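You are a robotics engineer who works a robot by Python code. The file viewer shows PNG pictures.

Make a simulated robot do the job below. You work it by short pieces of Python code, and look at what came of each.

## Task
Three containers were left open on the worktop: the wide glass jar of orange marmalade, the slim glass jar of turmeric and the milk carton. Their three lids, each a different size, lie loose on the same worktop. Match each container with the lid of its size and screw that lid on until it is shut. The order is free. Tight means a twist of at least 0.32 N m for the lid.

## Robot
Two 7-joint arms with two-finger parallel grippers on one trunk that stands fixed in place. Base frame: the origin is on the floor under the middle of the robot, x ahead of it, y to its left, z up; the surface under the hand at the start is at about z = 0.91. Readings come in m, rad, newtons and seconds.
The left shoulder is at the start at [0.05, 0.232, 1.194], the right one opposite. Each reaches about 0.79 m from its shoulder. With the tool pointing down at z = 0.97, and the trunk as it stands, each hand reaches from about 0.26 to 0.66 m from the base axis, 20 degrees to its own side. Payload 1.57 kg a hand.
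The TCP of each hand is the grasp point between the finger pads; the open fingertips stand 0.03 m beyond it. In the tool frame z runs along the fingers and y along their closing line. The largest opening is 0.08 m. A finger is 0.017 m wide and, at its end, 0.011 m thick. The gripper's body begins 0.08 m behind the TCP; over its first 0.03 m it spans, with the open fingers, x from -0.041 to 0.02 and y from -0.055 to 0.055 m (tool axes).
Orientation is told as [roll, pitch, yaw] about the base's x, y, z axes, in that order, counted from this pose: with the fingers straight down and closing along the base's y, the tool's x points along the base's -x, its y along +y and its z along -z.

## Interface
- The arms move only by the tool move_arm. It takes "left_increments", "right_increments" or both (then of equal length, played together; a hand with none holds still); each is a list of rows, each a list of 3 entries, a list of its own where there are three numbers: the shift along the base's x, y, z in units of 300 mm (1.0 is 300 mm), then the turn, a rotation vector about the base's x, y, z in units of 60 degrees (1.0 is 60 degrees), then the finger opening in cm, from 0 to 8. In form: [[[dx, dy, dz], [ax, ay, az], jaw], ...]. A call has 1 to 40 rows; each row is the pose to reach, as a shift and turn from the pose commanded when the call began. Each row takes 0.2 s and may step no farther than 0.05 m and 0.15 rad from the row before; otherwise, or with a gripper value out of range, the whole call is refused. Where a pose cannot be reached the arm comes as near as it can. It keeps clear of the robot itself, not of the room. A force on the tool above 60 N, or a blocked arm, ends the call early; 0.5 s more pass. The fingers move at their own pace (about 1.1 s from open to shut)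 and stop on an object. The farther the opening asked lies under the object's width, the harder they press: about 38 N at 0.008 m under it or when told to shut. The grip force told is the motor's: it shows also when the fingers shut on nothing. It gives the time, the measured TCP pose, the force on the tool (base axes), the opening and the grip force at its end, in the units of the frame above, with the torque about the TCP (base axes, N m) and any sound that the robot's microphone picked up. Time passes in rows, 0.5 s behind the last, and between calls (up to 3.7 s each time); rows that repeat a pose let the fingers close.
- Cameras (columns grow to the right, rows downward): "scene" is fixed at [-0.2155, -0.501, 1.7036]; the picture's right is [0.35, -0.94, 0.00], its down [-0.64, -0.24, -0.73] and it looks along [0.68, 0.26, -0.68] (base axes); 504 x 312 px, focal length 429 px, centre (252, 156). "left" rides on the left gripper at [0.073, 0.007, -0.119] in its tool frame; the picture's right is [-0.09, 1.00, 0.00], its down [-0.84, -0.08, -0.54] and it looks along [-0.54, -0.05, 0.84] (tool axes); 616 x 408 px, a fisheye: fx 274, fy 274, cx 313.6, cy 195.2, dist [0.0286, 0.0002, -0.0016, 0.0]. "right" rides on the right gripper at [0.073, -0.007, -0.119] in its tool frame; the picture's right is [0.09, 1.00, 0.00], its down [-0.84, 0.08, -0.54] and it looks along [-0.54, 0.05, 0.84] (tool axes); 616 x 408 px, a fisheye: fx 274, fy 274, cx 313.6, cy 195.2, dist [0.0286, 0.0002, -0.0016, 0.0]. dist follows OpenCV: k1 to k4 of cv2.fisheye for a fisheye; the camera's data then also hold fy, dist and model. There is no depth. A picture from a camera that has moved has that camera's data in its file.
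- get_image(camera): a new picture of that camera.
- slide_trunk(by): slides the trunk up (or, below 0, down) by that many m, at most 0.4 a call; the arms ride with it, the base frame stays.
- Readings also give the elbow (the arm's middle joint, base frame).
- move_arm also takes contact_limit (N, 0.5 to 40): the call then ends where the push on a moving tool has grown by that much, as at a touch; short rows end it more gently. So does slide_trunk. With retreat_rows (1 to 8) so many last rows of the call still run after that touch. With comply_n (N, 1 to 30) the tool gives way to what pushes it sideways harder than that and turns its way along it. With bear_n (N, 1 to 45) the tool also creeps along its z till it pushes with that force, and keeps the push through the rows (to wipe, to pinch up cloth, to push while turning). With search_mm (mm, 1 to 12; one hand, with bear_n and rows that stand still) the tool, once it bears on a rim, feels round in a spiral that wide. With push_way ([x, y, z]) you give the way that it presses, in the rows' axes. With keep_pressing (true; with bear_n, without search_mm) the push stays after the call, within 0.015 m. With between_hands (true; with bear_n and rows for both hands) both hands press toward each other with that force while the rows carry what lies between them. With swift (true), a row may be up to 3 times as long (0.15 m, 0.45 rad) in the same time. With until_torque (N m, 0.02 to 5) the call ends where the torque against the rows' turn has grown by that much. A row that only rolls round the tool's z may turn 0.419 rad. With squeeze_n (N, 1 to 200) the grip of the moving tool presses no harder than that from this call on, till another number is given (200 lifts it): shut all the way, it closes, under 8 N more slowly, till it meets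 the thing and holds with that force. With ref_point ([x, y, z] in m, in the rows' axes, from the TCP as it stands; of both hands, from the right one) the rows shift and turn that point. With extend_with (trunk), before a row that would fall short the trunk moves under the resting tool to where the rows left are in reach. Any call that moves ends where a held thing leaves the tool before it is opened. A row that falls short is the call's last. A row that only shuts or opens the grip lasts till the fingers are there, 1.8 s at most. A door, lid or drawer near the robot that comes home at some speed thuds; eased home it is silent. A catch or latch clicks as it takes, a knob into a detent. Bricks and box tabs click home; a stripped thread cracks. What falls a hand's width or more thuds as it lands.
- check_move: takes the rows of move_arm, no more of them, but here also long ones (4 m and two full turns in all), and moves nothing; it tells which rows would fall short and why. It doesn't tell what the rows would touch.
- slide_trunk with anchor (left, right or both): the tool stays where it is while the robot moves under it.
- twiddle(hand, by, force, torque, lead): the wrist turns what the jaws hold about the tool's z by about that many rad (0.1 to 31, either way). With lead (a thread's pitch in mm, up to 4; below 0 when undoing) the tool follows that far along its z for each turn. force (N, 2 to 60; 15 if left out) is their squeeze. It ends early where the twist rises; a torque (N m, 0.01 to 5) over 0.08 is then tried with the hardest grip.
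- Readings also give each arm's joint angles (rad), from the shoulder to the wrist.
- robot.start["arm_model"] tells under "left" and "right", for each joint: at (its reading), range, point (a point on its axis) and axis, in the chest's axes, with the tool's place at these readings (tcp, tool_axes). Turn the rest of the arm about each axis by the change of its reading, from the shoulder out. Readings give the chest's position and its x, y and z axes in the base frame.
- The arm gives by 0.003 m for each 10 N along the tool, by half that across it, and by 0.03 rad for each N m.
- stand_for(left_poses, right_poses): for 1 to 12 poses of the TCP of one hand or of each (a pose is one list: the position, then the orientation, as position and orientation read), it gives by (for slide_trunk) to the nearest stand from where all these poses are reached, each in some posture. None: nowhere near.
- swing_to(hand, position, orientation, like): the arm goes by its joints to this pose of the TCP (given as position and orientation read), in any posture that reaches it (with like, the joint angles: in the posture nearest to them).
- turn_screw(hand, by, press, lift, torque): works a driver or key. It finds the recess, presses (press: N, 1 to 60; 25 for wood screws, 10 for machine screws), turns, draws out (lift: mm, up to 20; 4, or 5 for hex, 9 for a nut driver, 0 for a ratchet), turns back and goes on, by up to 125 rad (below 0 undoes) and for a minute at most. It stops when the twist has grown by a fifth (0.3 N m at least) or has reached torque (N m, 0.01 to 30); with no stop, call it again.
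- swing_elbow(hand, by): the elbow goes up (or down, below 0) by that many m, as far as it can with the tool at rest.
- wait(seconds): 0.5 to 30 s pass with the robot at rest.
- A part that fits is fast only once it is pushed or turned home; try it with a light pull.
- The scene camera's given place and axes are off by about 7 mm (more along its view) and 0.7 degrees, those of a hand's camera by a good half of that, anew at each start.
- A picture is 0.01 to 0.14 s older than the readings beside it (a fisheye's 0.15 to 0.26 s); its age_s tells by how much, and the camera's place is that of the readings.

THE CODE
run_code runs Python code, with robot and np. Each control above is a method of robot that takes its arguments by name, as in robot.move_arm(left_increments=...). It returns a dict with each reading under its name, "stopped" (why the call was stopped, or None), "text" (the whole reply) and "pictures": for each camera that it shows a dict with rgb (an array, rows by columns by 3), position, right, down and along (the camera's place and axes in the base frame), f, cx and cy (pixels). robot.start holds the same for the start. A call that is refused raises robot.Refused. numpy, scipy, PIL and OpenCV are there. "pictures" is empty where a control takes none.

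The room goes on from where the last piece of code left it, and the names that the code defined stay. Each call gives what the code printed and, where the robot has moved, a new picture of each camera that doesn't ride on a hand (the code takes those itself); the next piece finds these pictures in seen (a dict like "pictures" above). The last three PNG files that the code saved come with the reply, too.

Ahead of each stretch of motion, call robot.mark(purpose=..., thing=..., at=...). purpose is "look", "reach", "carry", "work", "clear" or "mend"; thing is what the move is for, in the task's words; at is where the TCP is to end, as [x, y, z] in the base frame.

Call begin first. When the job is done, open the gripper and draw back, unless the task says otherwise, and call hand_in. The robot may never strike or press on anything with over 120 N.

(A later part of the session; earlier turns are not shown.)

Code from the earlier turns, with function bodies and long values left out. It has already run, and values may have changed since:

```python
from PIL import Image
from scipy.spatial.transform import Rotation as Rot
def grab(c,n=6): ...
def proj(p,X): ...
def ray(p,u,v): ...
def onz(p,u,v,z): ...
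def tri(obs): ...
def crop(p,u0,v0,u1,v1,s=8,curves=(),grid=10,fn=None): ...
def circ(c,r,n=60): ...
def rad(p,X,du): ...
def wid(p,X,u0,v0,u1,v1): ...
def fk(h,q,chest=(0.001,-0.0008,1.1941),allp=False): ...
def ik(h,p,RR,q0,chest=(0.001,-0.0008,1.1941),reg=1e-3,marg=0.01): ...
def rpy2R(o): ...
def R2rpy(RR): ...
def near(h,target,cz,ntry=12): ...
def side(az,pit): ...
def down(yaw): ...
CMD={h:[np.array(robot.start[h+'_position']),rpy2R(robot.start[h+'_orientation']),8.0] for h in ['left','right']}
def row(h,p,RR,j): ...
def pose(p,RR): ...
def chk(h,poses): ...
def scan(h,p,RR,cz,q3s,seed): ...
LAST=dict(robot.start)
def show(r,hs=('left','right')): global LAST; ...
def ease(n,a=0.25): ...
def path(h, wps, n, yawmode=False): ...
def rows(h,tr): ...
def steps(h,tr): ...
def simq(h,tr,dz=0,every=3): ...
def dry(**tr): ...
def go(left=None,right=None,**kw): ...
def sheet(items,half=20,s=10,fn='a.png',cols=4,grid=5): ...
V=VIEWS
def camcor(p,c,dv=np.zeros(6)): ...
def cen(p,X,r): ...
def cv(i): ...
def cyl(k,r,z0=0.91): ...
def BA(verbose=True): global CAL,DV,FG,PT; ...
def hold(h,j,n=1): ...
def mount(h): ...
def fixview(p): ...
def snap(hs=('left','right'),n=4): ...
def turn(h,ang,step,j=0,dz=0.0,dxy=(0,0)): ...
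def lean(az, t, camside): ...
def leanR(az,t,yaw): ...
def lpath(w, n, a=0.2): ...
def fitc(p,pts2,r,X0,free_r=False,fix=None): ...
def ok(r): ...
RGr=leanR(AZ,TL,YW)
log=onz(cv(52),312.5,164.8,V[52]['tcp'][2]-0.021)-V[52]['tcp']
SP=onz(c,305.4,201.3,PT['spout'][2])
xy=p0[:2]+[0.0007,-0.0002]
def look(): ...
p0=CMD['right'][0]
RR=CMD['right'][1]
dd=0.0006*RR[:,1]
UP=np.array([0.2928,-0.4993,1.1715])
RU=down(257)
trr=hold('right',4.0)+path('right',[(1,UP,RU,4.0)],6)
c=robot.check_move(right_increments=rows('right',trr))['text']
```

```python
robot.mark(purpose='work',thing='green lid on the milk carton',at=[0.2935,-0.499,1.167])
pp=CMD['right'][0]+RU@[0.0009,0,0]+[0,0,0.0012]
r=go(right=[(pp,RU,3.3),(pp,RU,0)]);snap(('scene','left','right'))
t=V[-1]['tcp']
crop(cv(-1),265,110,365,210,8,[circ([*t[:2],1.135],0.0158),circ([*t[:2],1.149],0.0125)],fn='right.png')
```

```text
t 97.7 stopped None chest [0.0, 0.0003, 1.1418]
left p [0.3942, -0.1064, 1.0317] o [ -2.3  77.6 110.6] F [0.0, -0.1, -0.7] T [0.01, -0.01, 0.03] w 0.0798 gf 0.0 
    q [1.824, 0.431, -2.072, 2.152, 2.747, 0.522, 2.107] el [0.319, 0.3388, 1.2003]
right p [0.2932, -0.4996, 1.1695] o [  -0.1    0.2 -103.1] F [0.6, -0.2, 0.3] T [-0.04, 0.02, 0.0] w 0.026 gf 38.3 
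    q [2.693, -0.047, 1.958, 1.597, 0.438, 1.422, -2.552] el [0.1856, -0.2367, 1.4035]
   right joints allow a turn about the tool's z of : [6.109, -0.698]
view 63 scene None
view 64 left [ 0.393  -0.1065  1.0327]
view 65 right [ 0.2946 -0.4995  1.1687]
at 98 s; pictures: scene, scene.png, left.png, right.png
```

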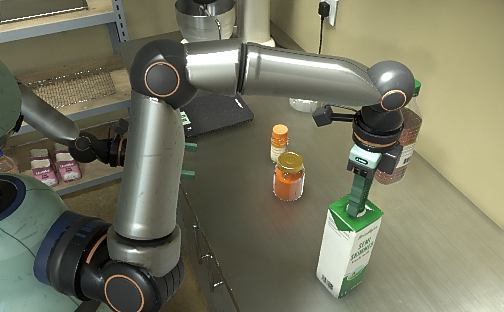

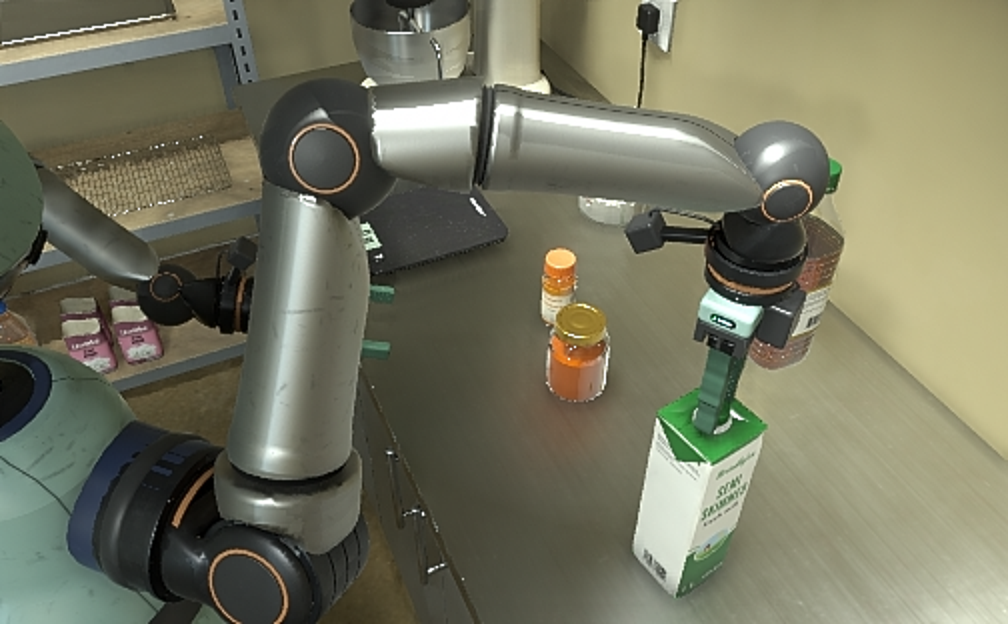

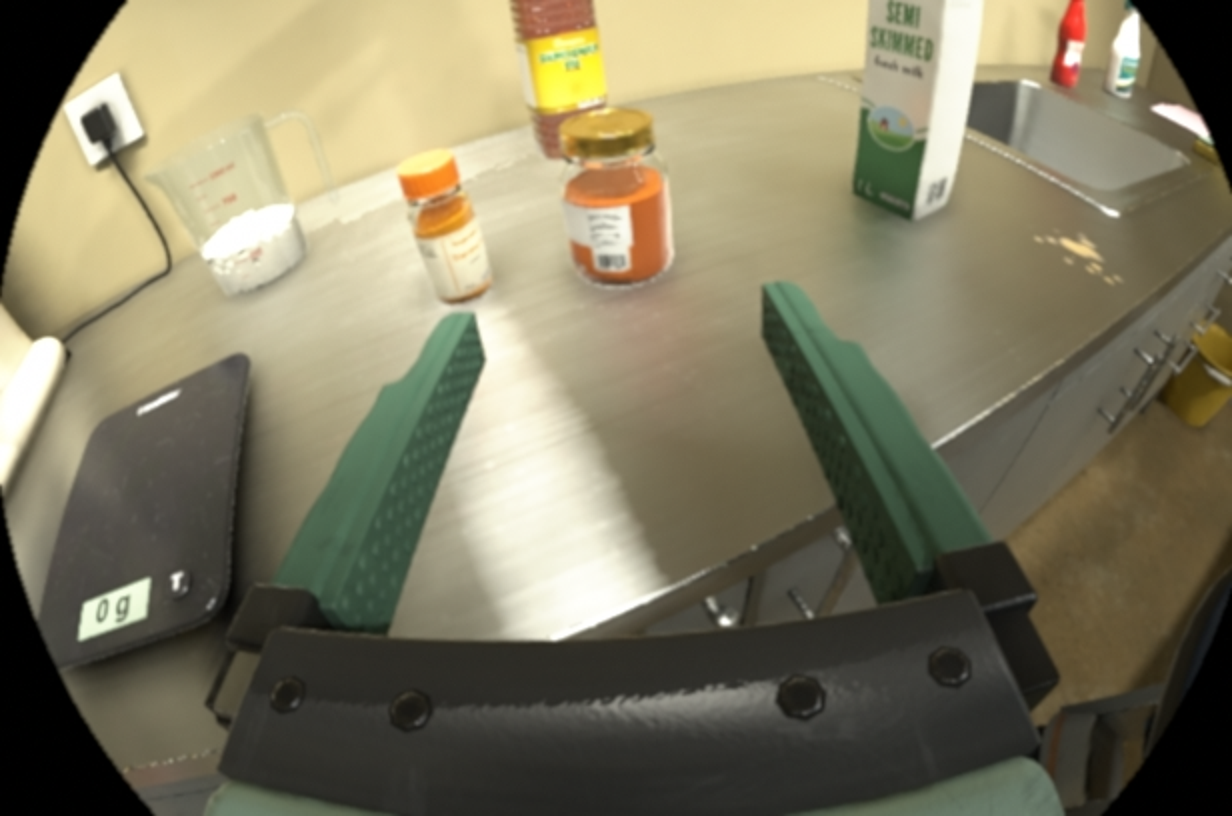

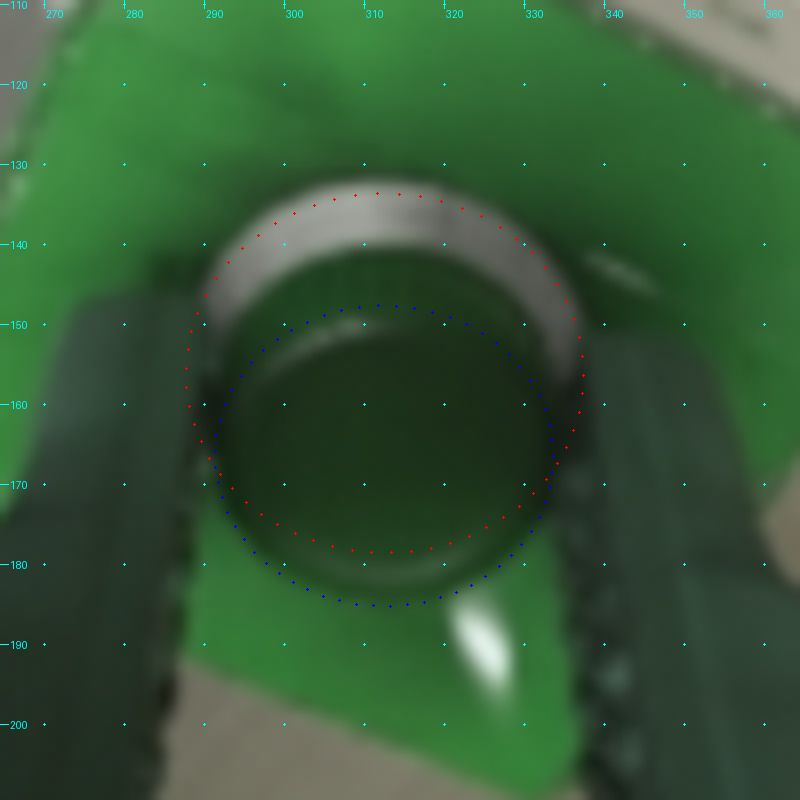

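```python
def turnA(h,angs,j=0):
    p0,RR=CMD[h][0].copy(),CMD[h][1];return [(p0,Rot.from_rotvec([0,0,-a]).as_matrix()@RR,j) for a in angs]
angs=np.cumsum([0.15]+[0.26]*14+[0.2,0.15,0.12,0.1,0.08,0.06,0.05]);print(angs[-1])
def cshow():
    snap(('scene','left','right'));t=V[-1]['tcp']
    a=crop(cv(0),305,170,395,305,7);b=crop(cv(-3),305,170,395,305,7);sh=Image.new('RGB',(1260,945));sh.paste(a,(0,0));sh.paste(b,(630,0));sh.save('scene.png')
    a=crop(cv(64),410,0,500,120,7);b=crop(cv(-2),410,0,500,120,7);sh=Image.new('RGB',(1260,840));sh.paste(a,(0,0));sh.paste(b,(630,0));sh.save('left.png')
    crop(cv(-1),250,95,380,225,8,[circ(t-[0,0,0.0197],0.0125)],fn='right.png')
r=go(right=turnA('right',angs),bear_n=6,until_torque=0.18);cshow()
```

```text
4.549999999999999
t 102.8 stopped None chest [0.0003, 0.0012, 1.1414]
left p [0.3937, -0.1067, 1.0305] o [ -2.3  77.6 110.5] F [0.3, 0.8, 0.7] T [0.01, 0.0, -0.03] w 0.0798 gf 0.0 
    q [1.824, 0.431, -2.072, 2.152, 2.747, 0.522, 2.107] el [0.319, 0.3388, 1.2003]
right p [0.2926, -0.4985, 1.1674] o [-0.2  0.2 -3.4] F [-1.1, 0.4, 6.5] T [0.1, 0.03, 0.12] w 0.026 gf 37.7 
    q [1.916, -0.017, 1.1, 1.607, 1.166, 2.0, 1.436] el [0.3235, -0.2463, 1.2509]
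   right joints allow a turn about the tool's z of : [1.571, -5.236]
view 66 scene None
view 67 left [ 0.3925 -0.1057  1.0325]
view 68 right [ 0.293  -0.4977  1.165 ]
at 103 s; pictures: scene, scene.png, left.png, right.png
```

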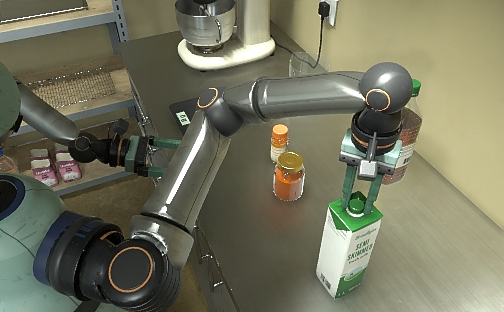

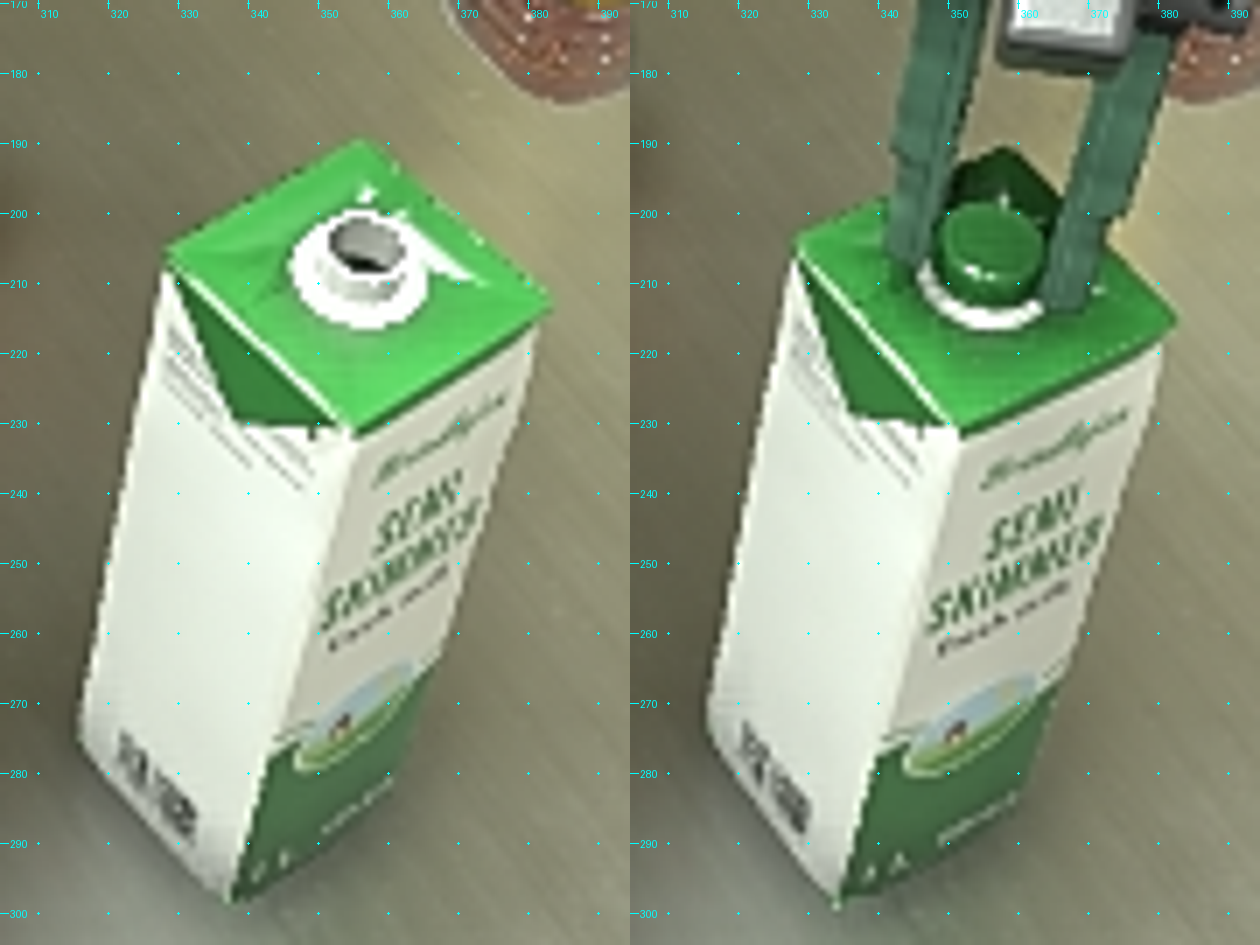

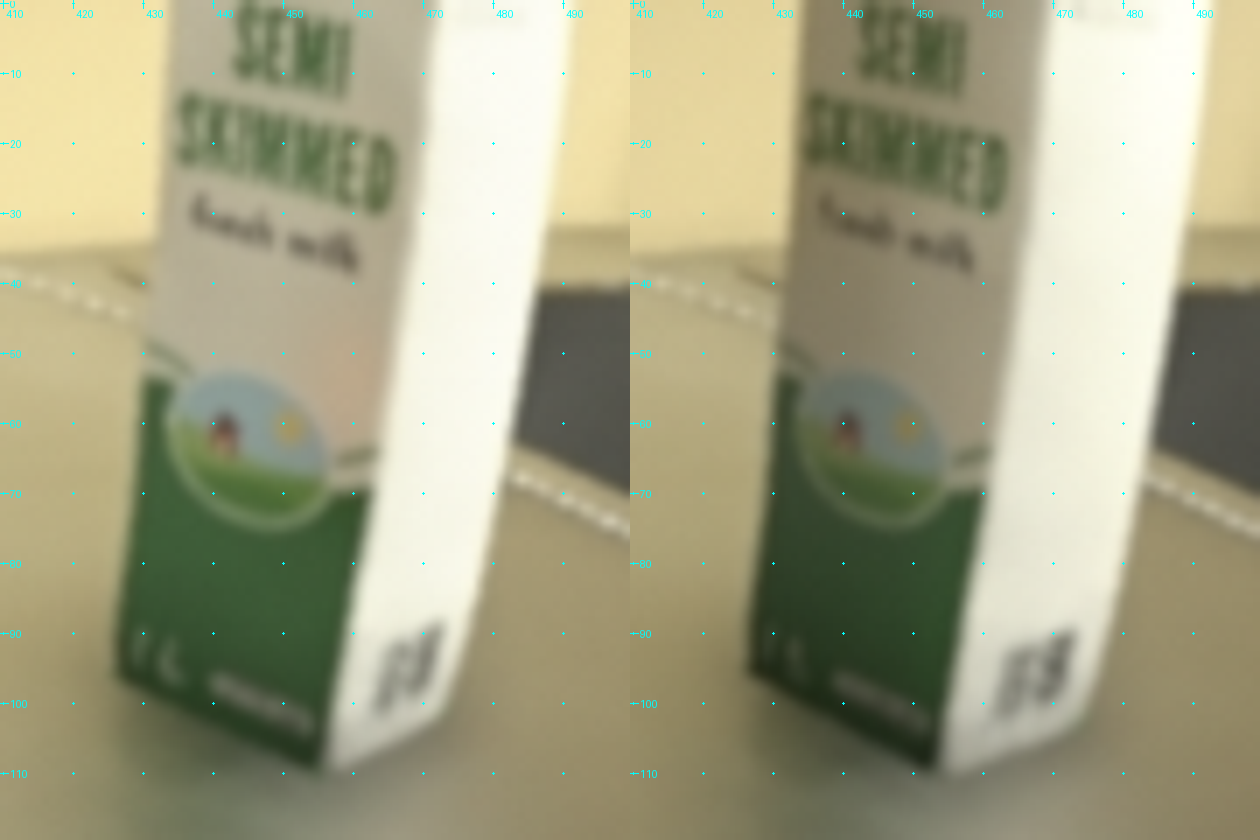

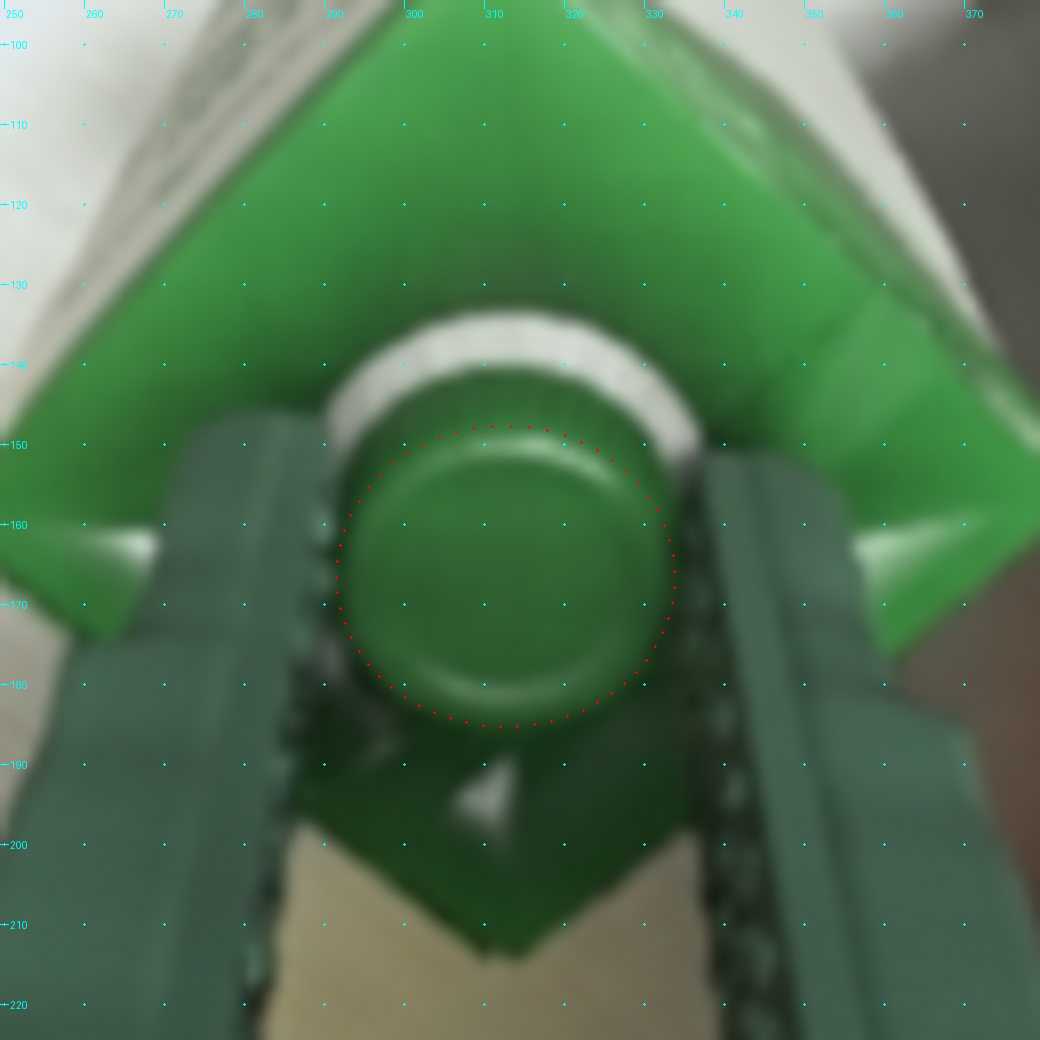

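```python
def sq(p,uv,z):
    cc=np.array([onz(p,u,v,z) for u,v in uv]);d=np.roll(cc,-1,0)-cc
    return cc.mean(0),np.linalg.norm(d,axis=1),(np.degrees(np.arctan2(d[:,1],d[:,0]))%90).round(1)
print(sq(cv(0),[(327.7,205.8),(356.3,189.3),(383.5,212.5),(355,230.7)],1.134))
print(sq(cv(66),[(327.3,203.7),(358,190.2),(382.8,215.3),(351.5,230.5)],1.134))
HC=np.array([0.315,-0.385]);AZC=-82
RC=side(AZC,10);GC=np.array([*HC,0.995])-0.016*RC[:,2]
pr,Rr=CMD['right'][0].copy(),CMD['right'][1];rot=AZC+180-47.3
print(rot)
def zrot(a): return Rot.from_rotvec([0,0,np.radians(a)]).as_matrix()
lift=[(pr+[0,0,z],Rr,0) for z in [0.002,0.005,0.008,0.011,0.013,0.014]]
u=ease(18,0.35);carry=[(np.r_[pr[:2]+(HC-pr[:2])*s,pr[2]+0.014],zrot(rot*s)@Rr,0) for s in u]
tl=path('left',[(1,GC-0.075*RC[:,2],RC,8)],24)
tl2=[(GC-f*RC[:,2],RC,8) for f in [0.05,0.025,0]]
dry(left=tl+tl2,right=lift+carry+[(carry[-1][0]-[0,0,0.014],zrot(rot-a)@Rr,0) for a in (0,8,16)])
simq('left',tl+tl2,every=9);simq('right',lift+carry,every=6)
```

```text
(array([ 0.2927, -0.499 ,  1.134 ]), array([0.0674, 0.0641, 0.0664, 0.0644]), array([54.6, 54.8, 54.9, 55.7]))
(array([ 0.2914, -0.498 ,  1.134 ]), array([0.0662, 0.0647, 0.0657, 0.0651]), array([48.4, 49.1, 48.8, 49.5]))
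50.7
left steps (np.float64(0.025000000000000043), 0.014312982020133003)
right steps (np.float64(0.014000000000000012), 0.1396263401595464)
every row is in reach
8 [ 0.361 -0.173  1.021] [ 1.76  0.2  -2.03  2.06  2.77  0.59  2.1 ] 0.0 el [0.339 0.276 1.188] wr [0.296 0.023 1.062]
17 [ 0.32  -0.259  1.014] [ 1.69 -0.06 -1.97  1.85  2.77  0.54  2.11] 0.0 el [0.342 0.196 1.169] wr [ 0.28  -0.057  1.052]
26 [ 0.313 -0.369  0.998] [ 1.56 -0.4  -1.94  1.37  2.74  0.36  2.13] 0.0 el [0.315 0.102 1.132] wr [ 0.284 -0.165  1.034]
5 [ 0.293 -0.498  1.181] [ 1.96 -0.02  1.1   1.57  1.13  2.    1.46] 0.0 el [ 0.319 -0.244  1.263] wr [ 0.293 -0.498  1.391]
11 [ 0.299 -0.467  1.181] [ 1.97 -0.13  1.12  1.64  1.09  2.    1.24] 0.0 el [ 0.318 -0.211  1.264] wr [ 0.299 -0.466  1.391]
17 [ 0.309 -0.416  1.181] [ 1.99 -0.31  1.15  1.74  1.04  1.99  0.92] 0.0 el [ 0.309 -0.159  1.265] wr [ 0.309 -0.415  1.391]
23 [ 0.315 -0.385  1.181] [ 1.99 -0.4   1.16  1.78  1.02  2.01  0.73] 0.0026 el [ 0.301 -0.133  1.262] wr [ 0.315 -0.388  1.391]
at 103 s; pictures: scene
```

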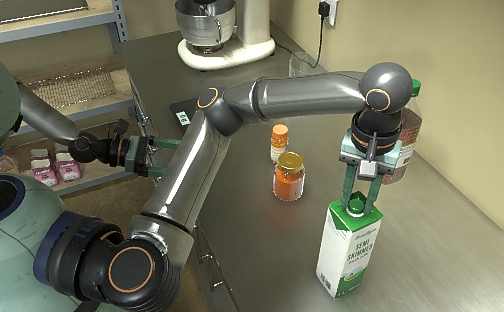

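```python
HOME=pr.copy();HOME_R=Rr.copy()
HC=np.array([0.315,-0.393]);rot=49
GC=np.array([*HC,0.995])-0.027*RC[:,2]
robot.mark(purpose='carry',thing='milk carton to the left hand, to be held while its lid is tightened',at=[0.315,-0.393,1.167])
r=go(right=lift);cshow()
```

```text
t 104.2 stopped None chest [0.0012, 0.0002, 1.1408]
left p [0.394, -0.1076, 1.0315] o [ -2.2  77.6 110.6] F [0.1, 1.1, -0.2] T [0.02, 0.01, 0.03] w 0.0798 gf 0.0 
    q [1.827, 0.431, -2.072, 2.152, 2.751, 0.522, 2.107] el [0.3162, 0.3388, 1.1995]
right p [0.2937, -0.499, 1.1773] o [-0.2  0.3 -3.6] F [-0.1, -0.8, -8.6] T [0.01, -0.02, 0.03] w 0.026 gf 38.1 
    q [2.075, -0.07, 1.243, 1.573, 1.033, 1.887, 1.529] el [0.3029, -0.233, 1.291]
   right joints allow a turn about the tool's z of : [1.396, -5.236]
view 69 scene None
view 70 left [ 0.3937 -0.1079  1.032 ]
view 71 right [ 0.2944 -0.4985  1.1772]
at 104 s; pictures: scene, scene.png, left.png, right.png
```

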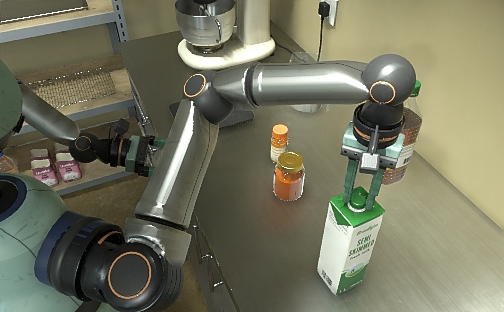

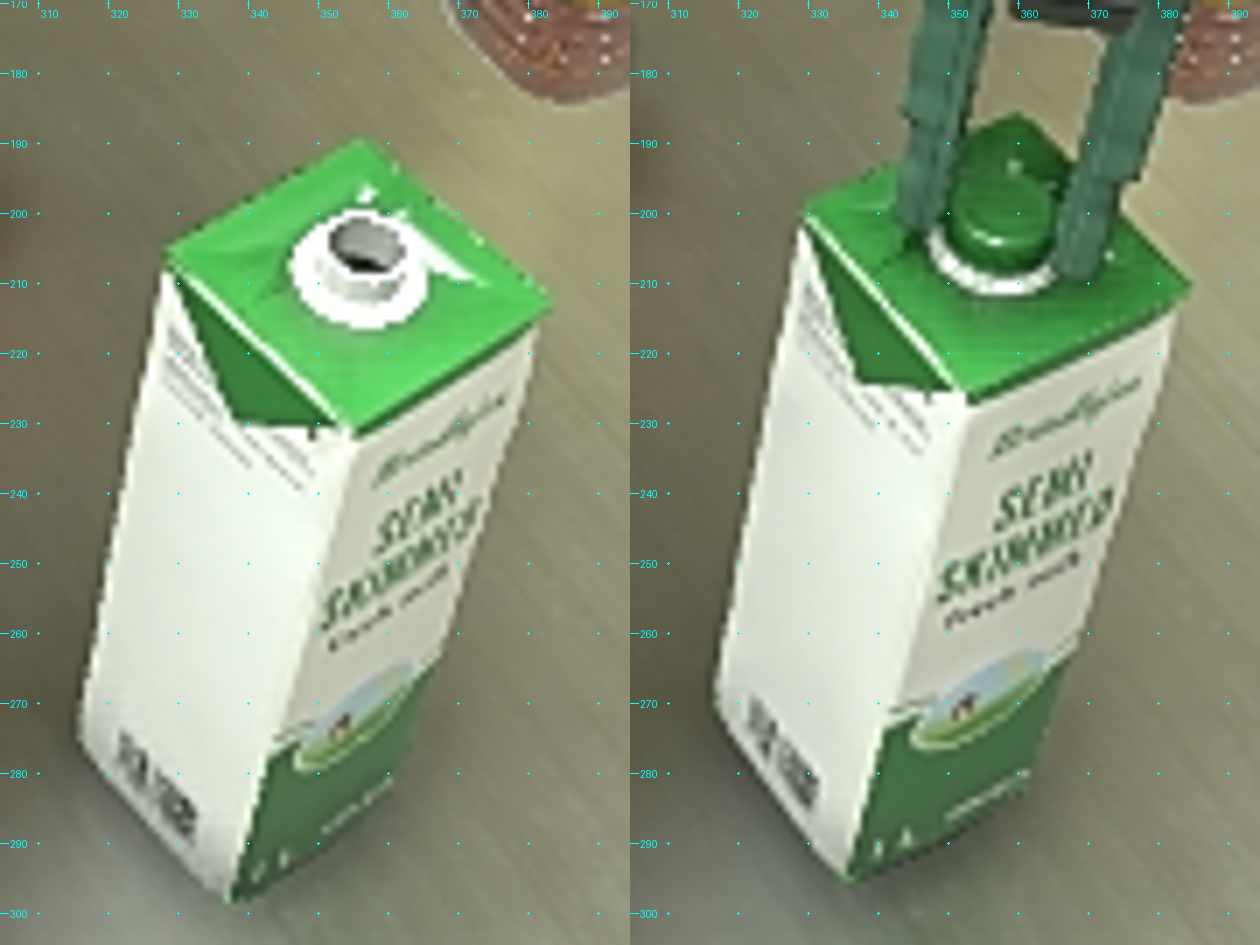

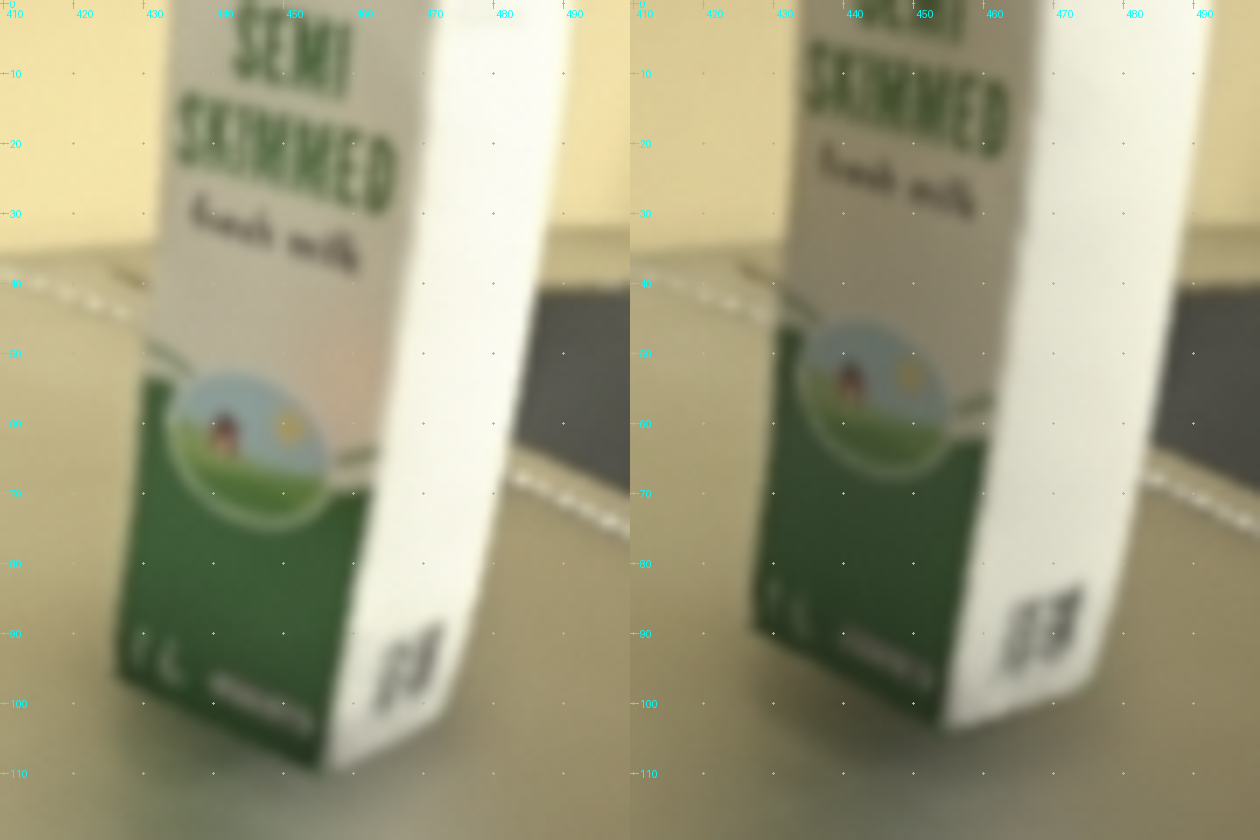

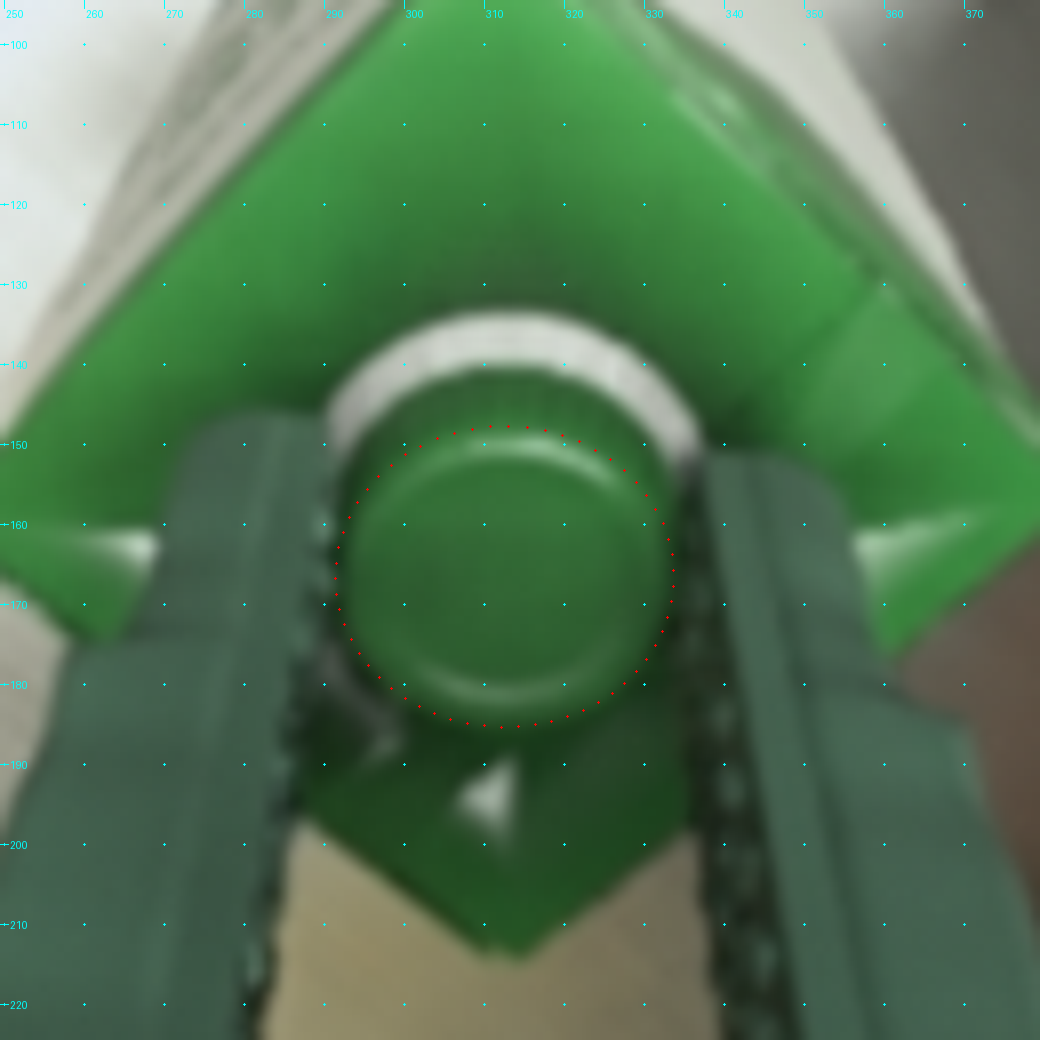

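```python
u=ease(16,0.35);carry=[(np.r_[pr[:2]+(HC-pr[:2])*s,pr[2]+0.014],zrot(rot*s)@Rr,0) for s in u]
pe,Re,_=carry[-1]
carry+=[(pe-[0,0,z],Re,0) for z in [0.002,0.005,0.008,0.01,0.011,0.0117]]
tl=path('left',[(1,GC-0.065*RC[:,2],RC,8)],22)
c=robot.check_move(left_increments=rows('left',tl),right_increments=rows('right',carry))['text'];print(c,steps('right',carry),steps('left',tl))
if c.startswith('every'):
    r=go(left=tl,right=carry);snap(('scene','left','right'))
```

```text
every row is in reach (np.float64(0.009021845595303743), 0.07153876759698236) (np.float64(0.01199714781077936), 0.015610855104453496)
t 109.9 stopped None chest [-0.001, -0.0016, 1.1408]
left p [0.3041, -0.3037, 1.0169] o [-2.4 79.6 94.4] F [-0.3, 0.8, 0.1] T [0.0, -0.01, -0.01] w 0.0798 gf 0.0 
    q [1.698, -0.194, -1.962, 1.707, 2.724, 0.459, 2.18] el [0.3325, 0.157, 1.1697]
right p [0.3161, -0.3949, 1.1669] o [ 0.1  0.2 45.1] F [0.1, 0.5, -7.5] T [-0.01, 0.01, -0.05] w 0.026 gf 38.0 
    q [2.649, -0.387, 1.993, 1.805, 0.602, 1.487, 1.208] el [0.1898, -0.1373, 1.3862]
   left joints allow a turn about the tool's z of : [1.047, -1.047]
   right joints allow a turn about the tool's z of : [0.0, -4.538]
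view 72 scene None
view 73 left [ 0.3038 -0.3028  1.0157]
view 74 right [ 0.3161 -0.3947  1.1668]
at 110 s; pictures: scene, scene.png, left.png, right.png
```

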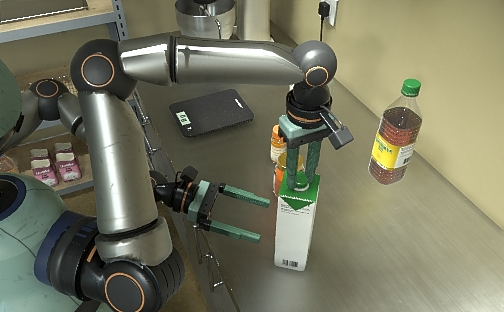

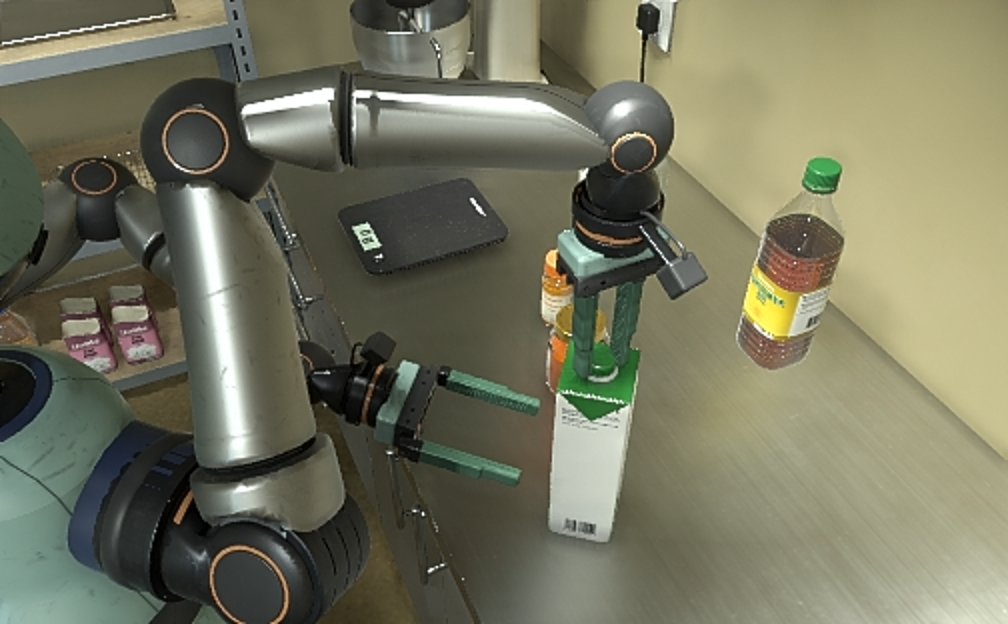

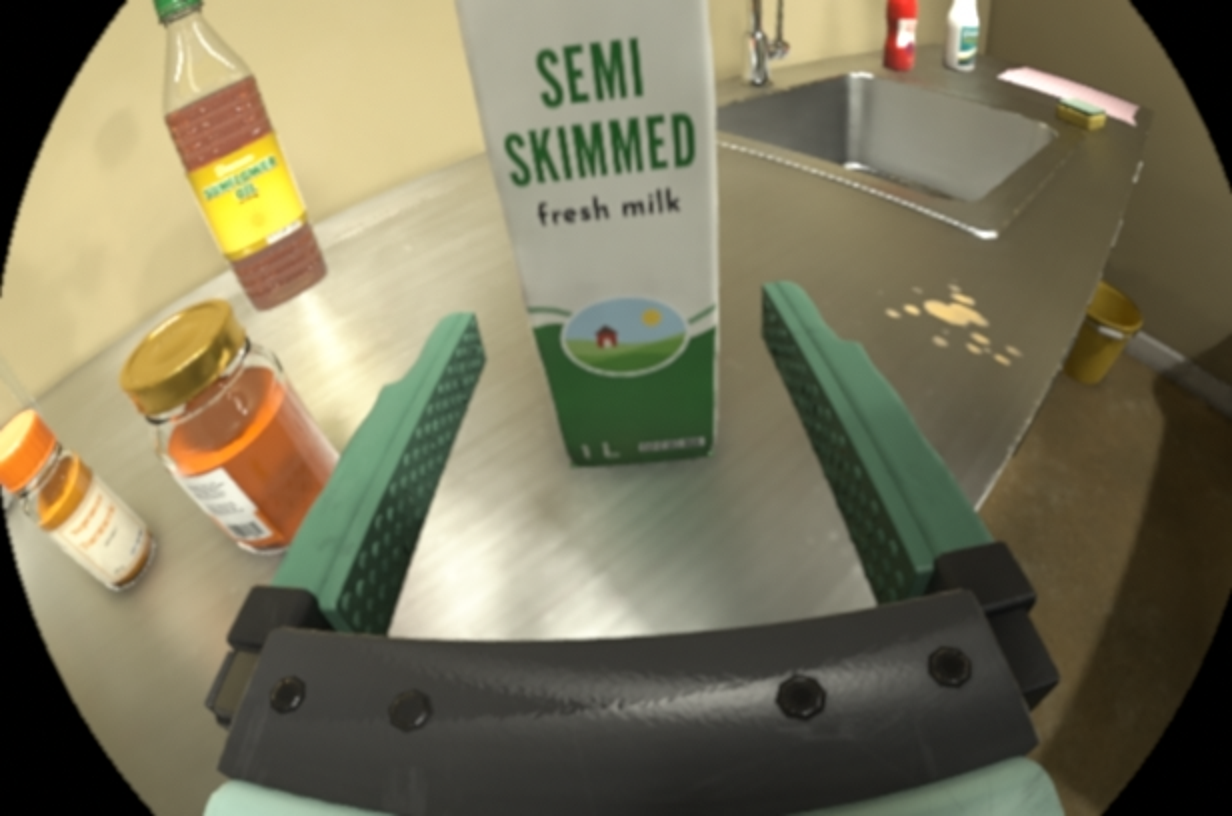

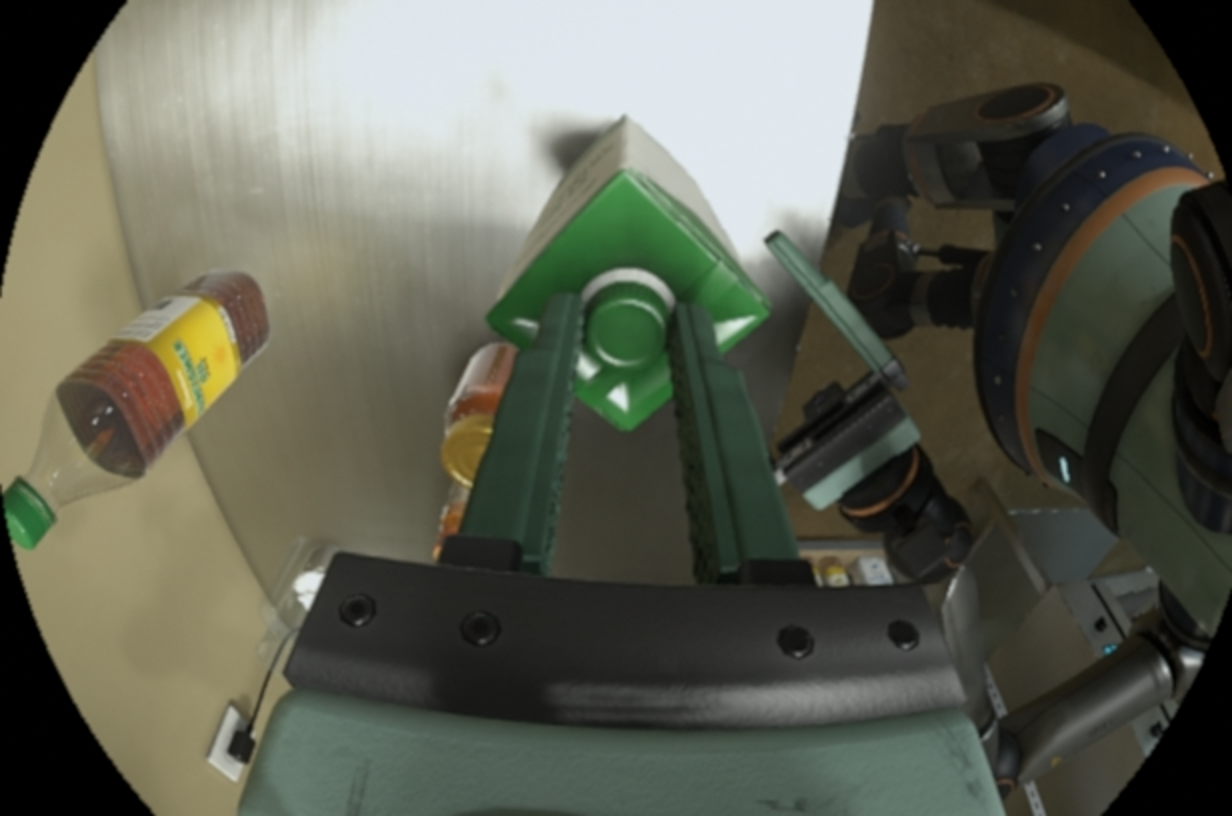

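```python
c=cv(73);a=onz(c,285.5,233,0.9105);b=onz(c,356.5,227.5,0.9105);print(a,b,np.linalg.norm(a-b),np.degrees(np.arctan2(*(a-b)[1::-1])))
n=np.cross(a-b,[0,0,1]);n/=np.linalg.norm(n);cb=(a+b)/2+0.032*n;print('base centre',cb)
Rm=Rot.from_matrix([V[73]['R'],rpy2R(LAST['left_orientation'])]).mean().as_matrix();pm=(V[73]['tcp']+LAST['left_position'])/2
print(np.degrees(Rot.from_matrix(Rm@RC.T).as_rotvec()),pm-CMD['left'][0])
# lateral position of the carton's edges at grip height
for u,v in [(252,100),(358.5,90)]:
    d=ray(c,u,v);t=((a-c['position'])@n)/(d@n);X=c['position']+t*d;print(X,V[73]['R'].T@(X-V[73]['tcp']))
CMD['left']=[pm,Rm,8]
crop(c,220,0,400,250,5,[np.linspace(a,a+[0,0,0.2],20),np.linspace(b,b+[0,0,0.2],20)],fn='left.png')
print(sq(cv(74),[(243,160),(314,215.5),(385.5,155),(312,84)],1.134))
```

```text
[ 0.3428 -0.3575  0.9105] [ 0.2789 -0.3643  0.9105] 0.06423970916632461 6.060472437010164
base centre [ 0.3143 -0.3928  0.9105]
[ 0.4424 -0.3745 -1.2301] [0.0016 0.     0.0053]
[ 0.3423 -0.3576  1.0385] [ 0.0328 -0.0319  0.0539]
[ 0.278  -0.3644  1.0379] [0.0325 0.0328 0.0531]
(array([ 0.3152, -0.3947,  1.134 ]), array([0.0641, 0.0666, 0.0645, 0.0654]), array([6. , 6.7, 7. , 7. ]))
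at 110 s; pictures: left.png
```

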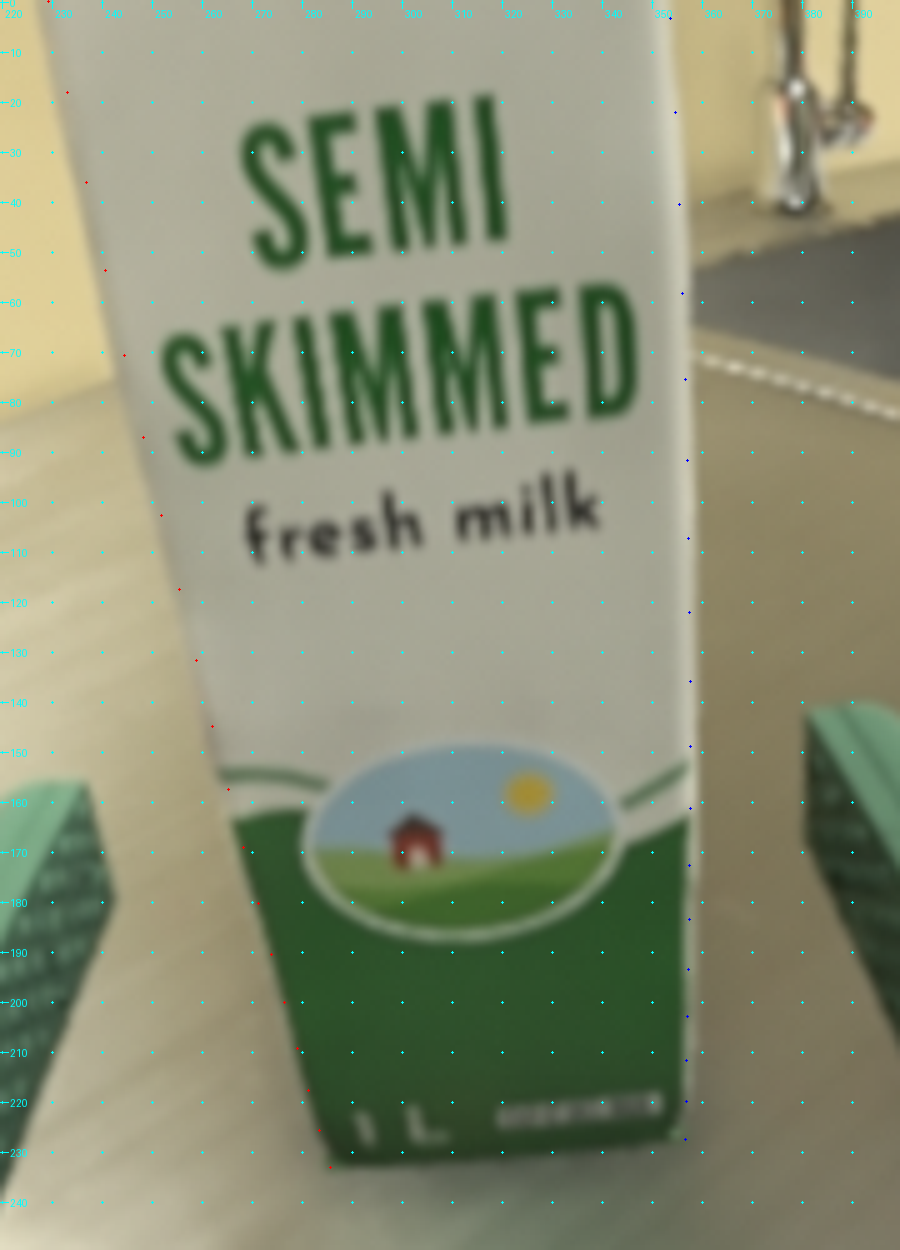

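```python
RC=side(-83.5,10);GC=CMD['left'][0]+0.064*Rm[:,2]+0.0004*Rm[:,1]
tl=path('left',[(1,GC,RC,8)],8)
pe=CMD['right'][0]-[0,0,0.0018];trr=[(pe,CMD['right'][1],0)]*8
c=robot.check_move(left_increments=rows('left',tl),right_increments=rows('right',trr))['text'];print(c,GC)
if c.startswith('every'):
    robot.mark(purpose='reach',thing='milk carton, to hold it',at=[float(v) for v in GC])
    r=go(left=tl,right=trr)
    if not r['stopped'] and np.linalg.norm(np.array(r['left_position'])-GC)<0.005:
        r=go(left=hold('left',0),squeeze_n=24)
    snap(('scene','left','right'))
```

```text
every row is in reach [ 0.3111 -0.3658  1.0048]
t 111.9 stopped None chest [-0.0013, -0.0012, 1.1409]
left p [0.312, -0.3669, 1.0051] o [-1.1 80.3 95.6] F [-0.9, 0.1, -0.3] T [-0.01, 0.01, 0.0] w 0.0798 gf 0.1 
    q [1.597, -0.384, -1.946, 1.393, 2.669, 0.351, 2.22] el [0.3169, 0.1036, 1.1391]
right p [0.3156, -0.3949, 1.1668] o [-0.1  0.2 45.1] F [-0.4, 0.7, 0.0] T [0.01, -0.01, 0.0] w 0.026 gf 38.1 
    q [2.649, -0.386, 1.991, 1.806, 0.602, 1.485, 1.204] el [0.1881, -0.1381, 1.3856]
   left joints allow a turn about the tool's z of : [5.411, -1.047]
   right joints allow a turn about the tool's z of : [0.0, -4.538]
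t 113.3 stopped None chest [-0.0012, -0.0011, 1.1409]
left p [0.3123, -0.3657, 1.0046] o [-1.  80.4 95.6] F [2.9, 0.6, 0.3] T [0.0, -0.01, 0.11] w 0.0675 gf 22.1 
    q [1.593, -0.382, -1.943, 1.391, 2.663, 0.346, 2.22] el [0.319, 0.1064, 1.1414]
right p [0.3152, -0.3951, 1.167] o [-0.1  0.2 45.1] F [-0.6, 0.4, 0.0] T [-0.02, 0.04, 0.0] w 0.026 gf 37.6 
    q [2.649, -0.386, 1.991, 1.806, 0.602, 1.485, 1.206] el [0.1881, -0.1381, 1.3856]
   left_mean force : [0.93, 0.6, -0.03]
   right_mean force : [-0.22, 0.41, 0.16]
   left joints allow a turn about the tool's z of : [5.411, -1.047]
view 75 scene None
view 76 left [ 0.3123 -0.3672  1.0042]
view 77 right [ 0.3162 -0.3936  1.1659]
at 113 s; pictures: scene, scene.png, left.png, right.png
```

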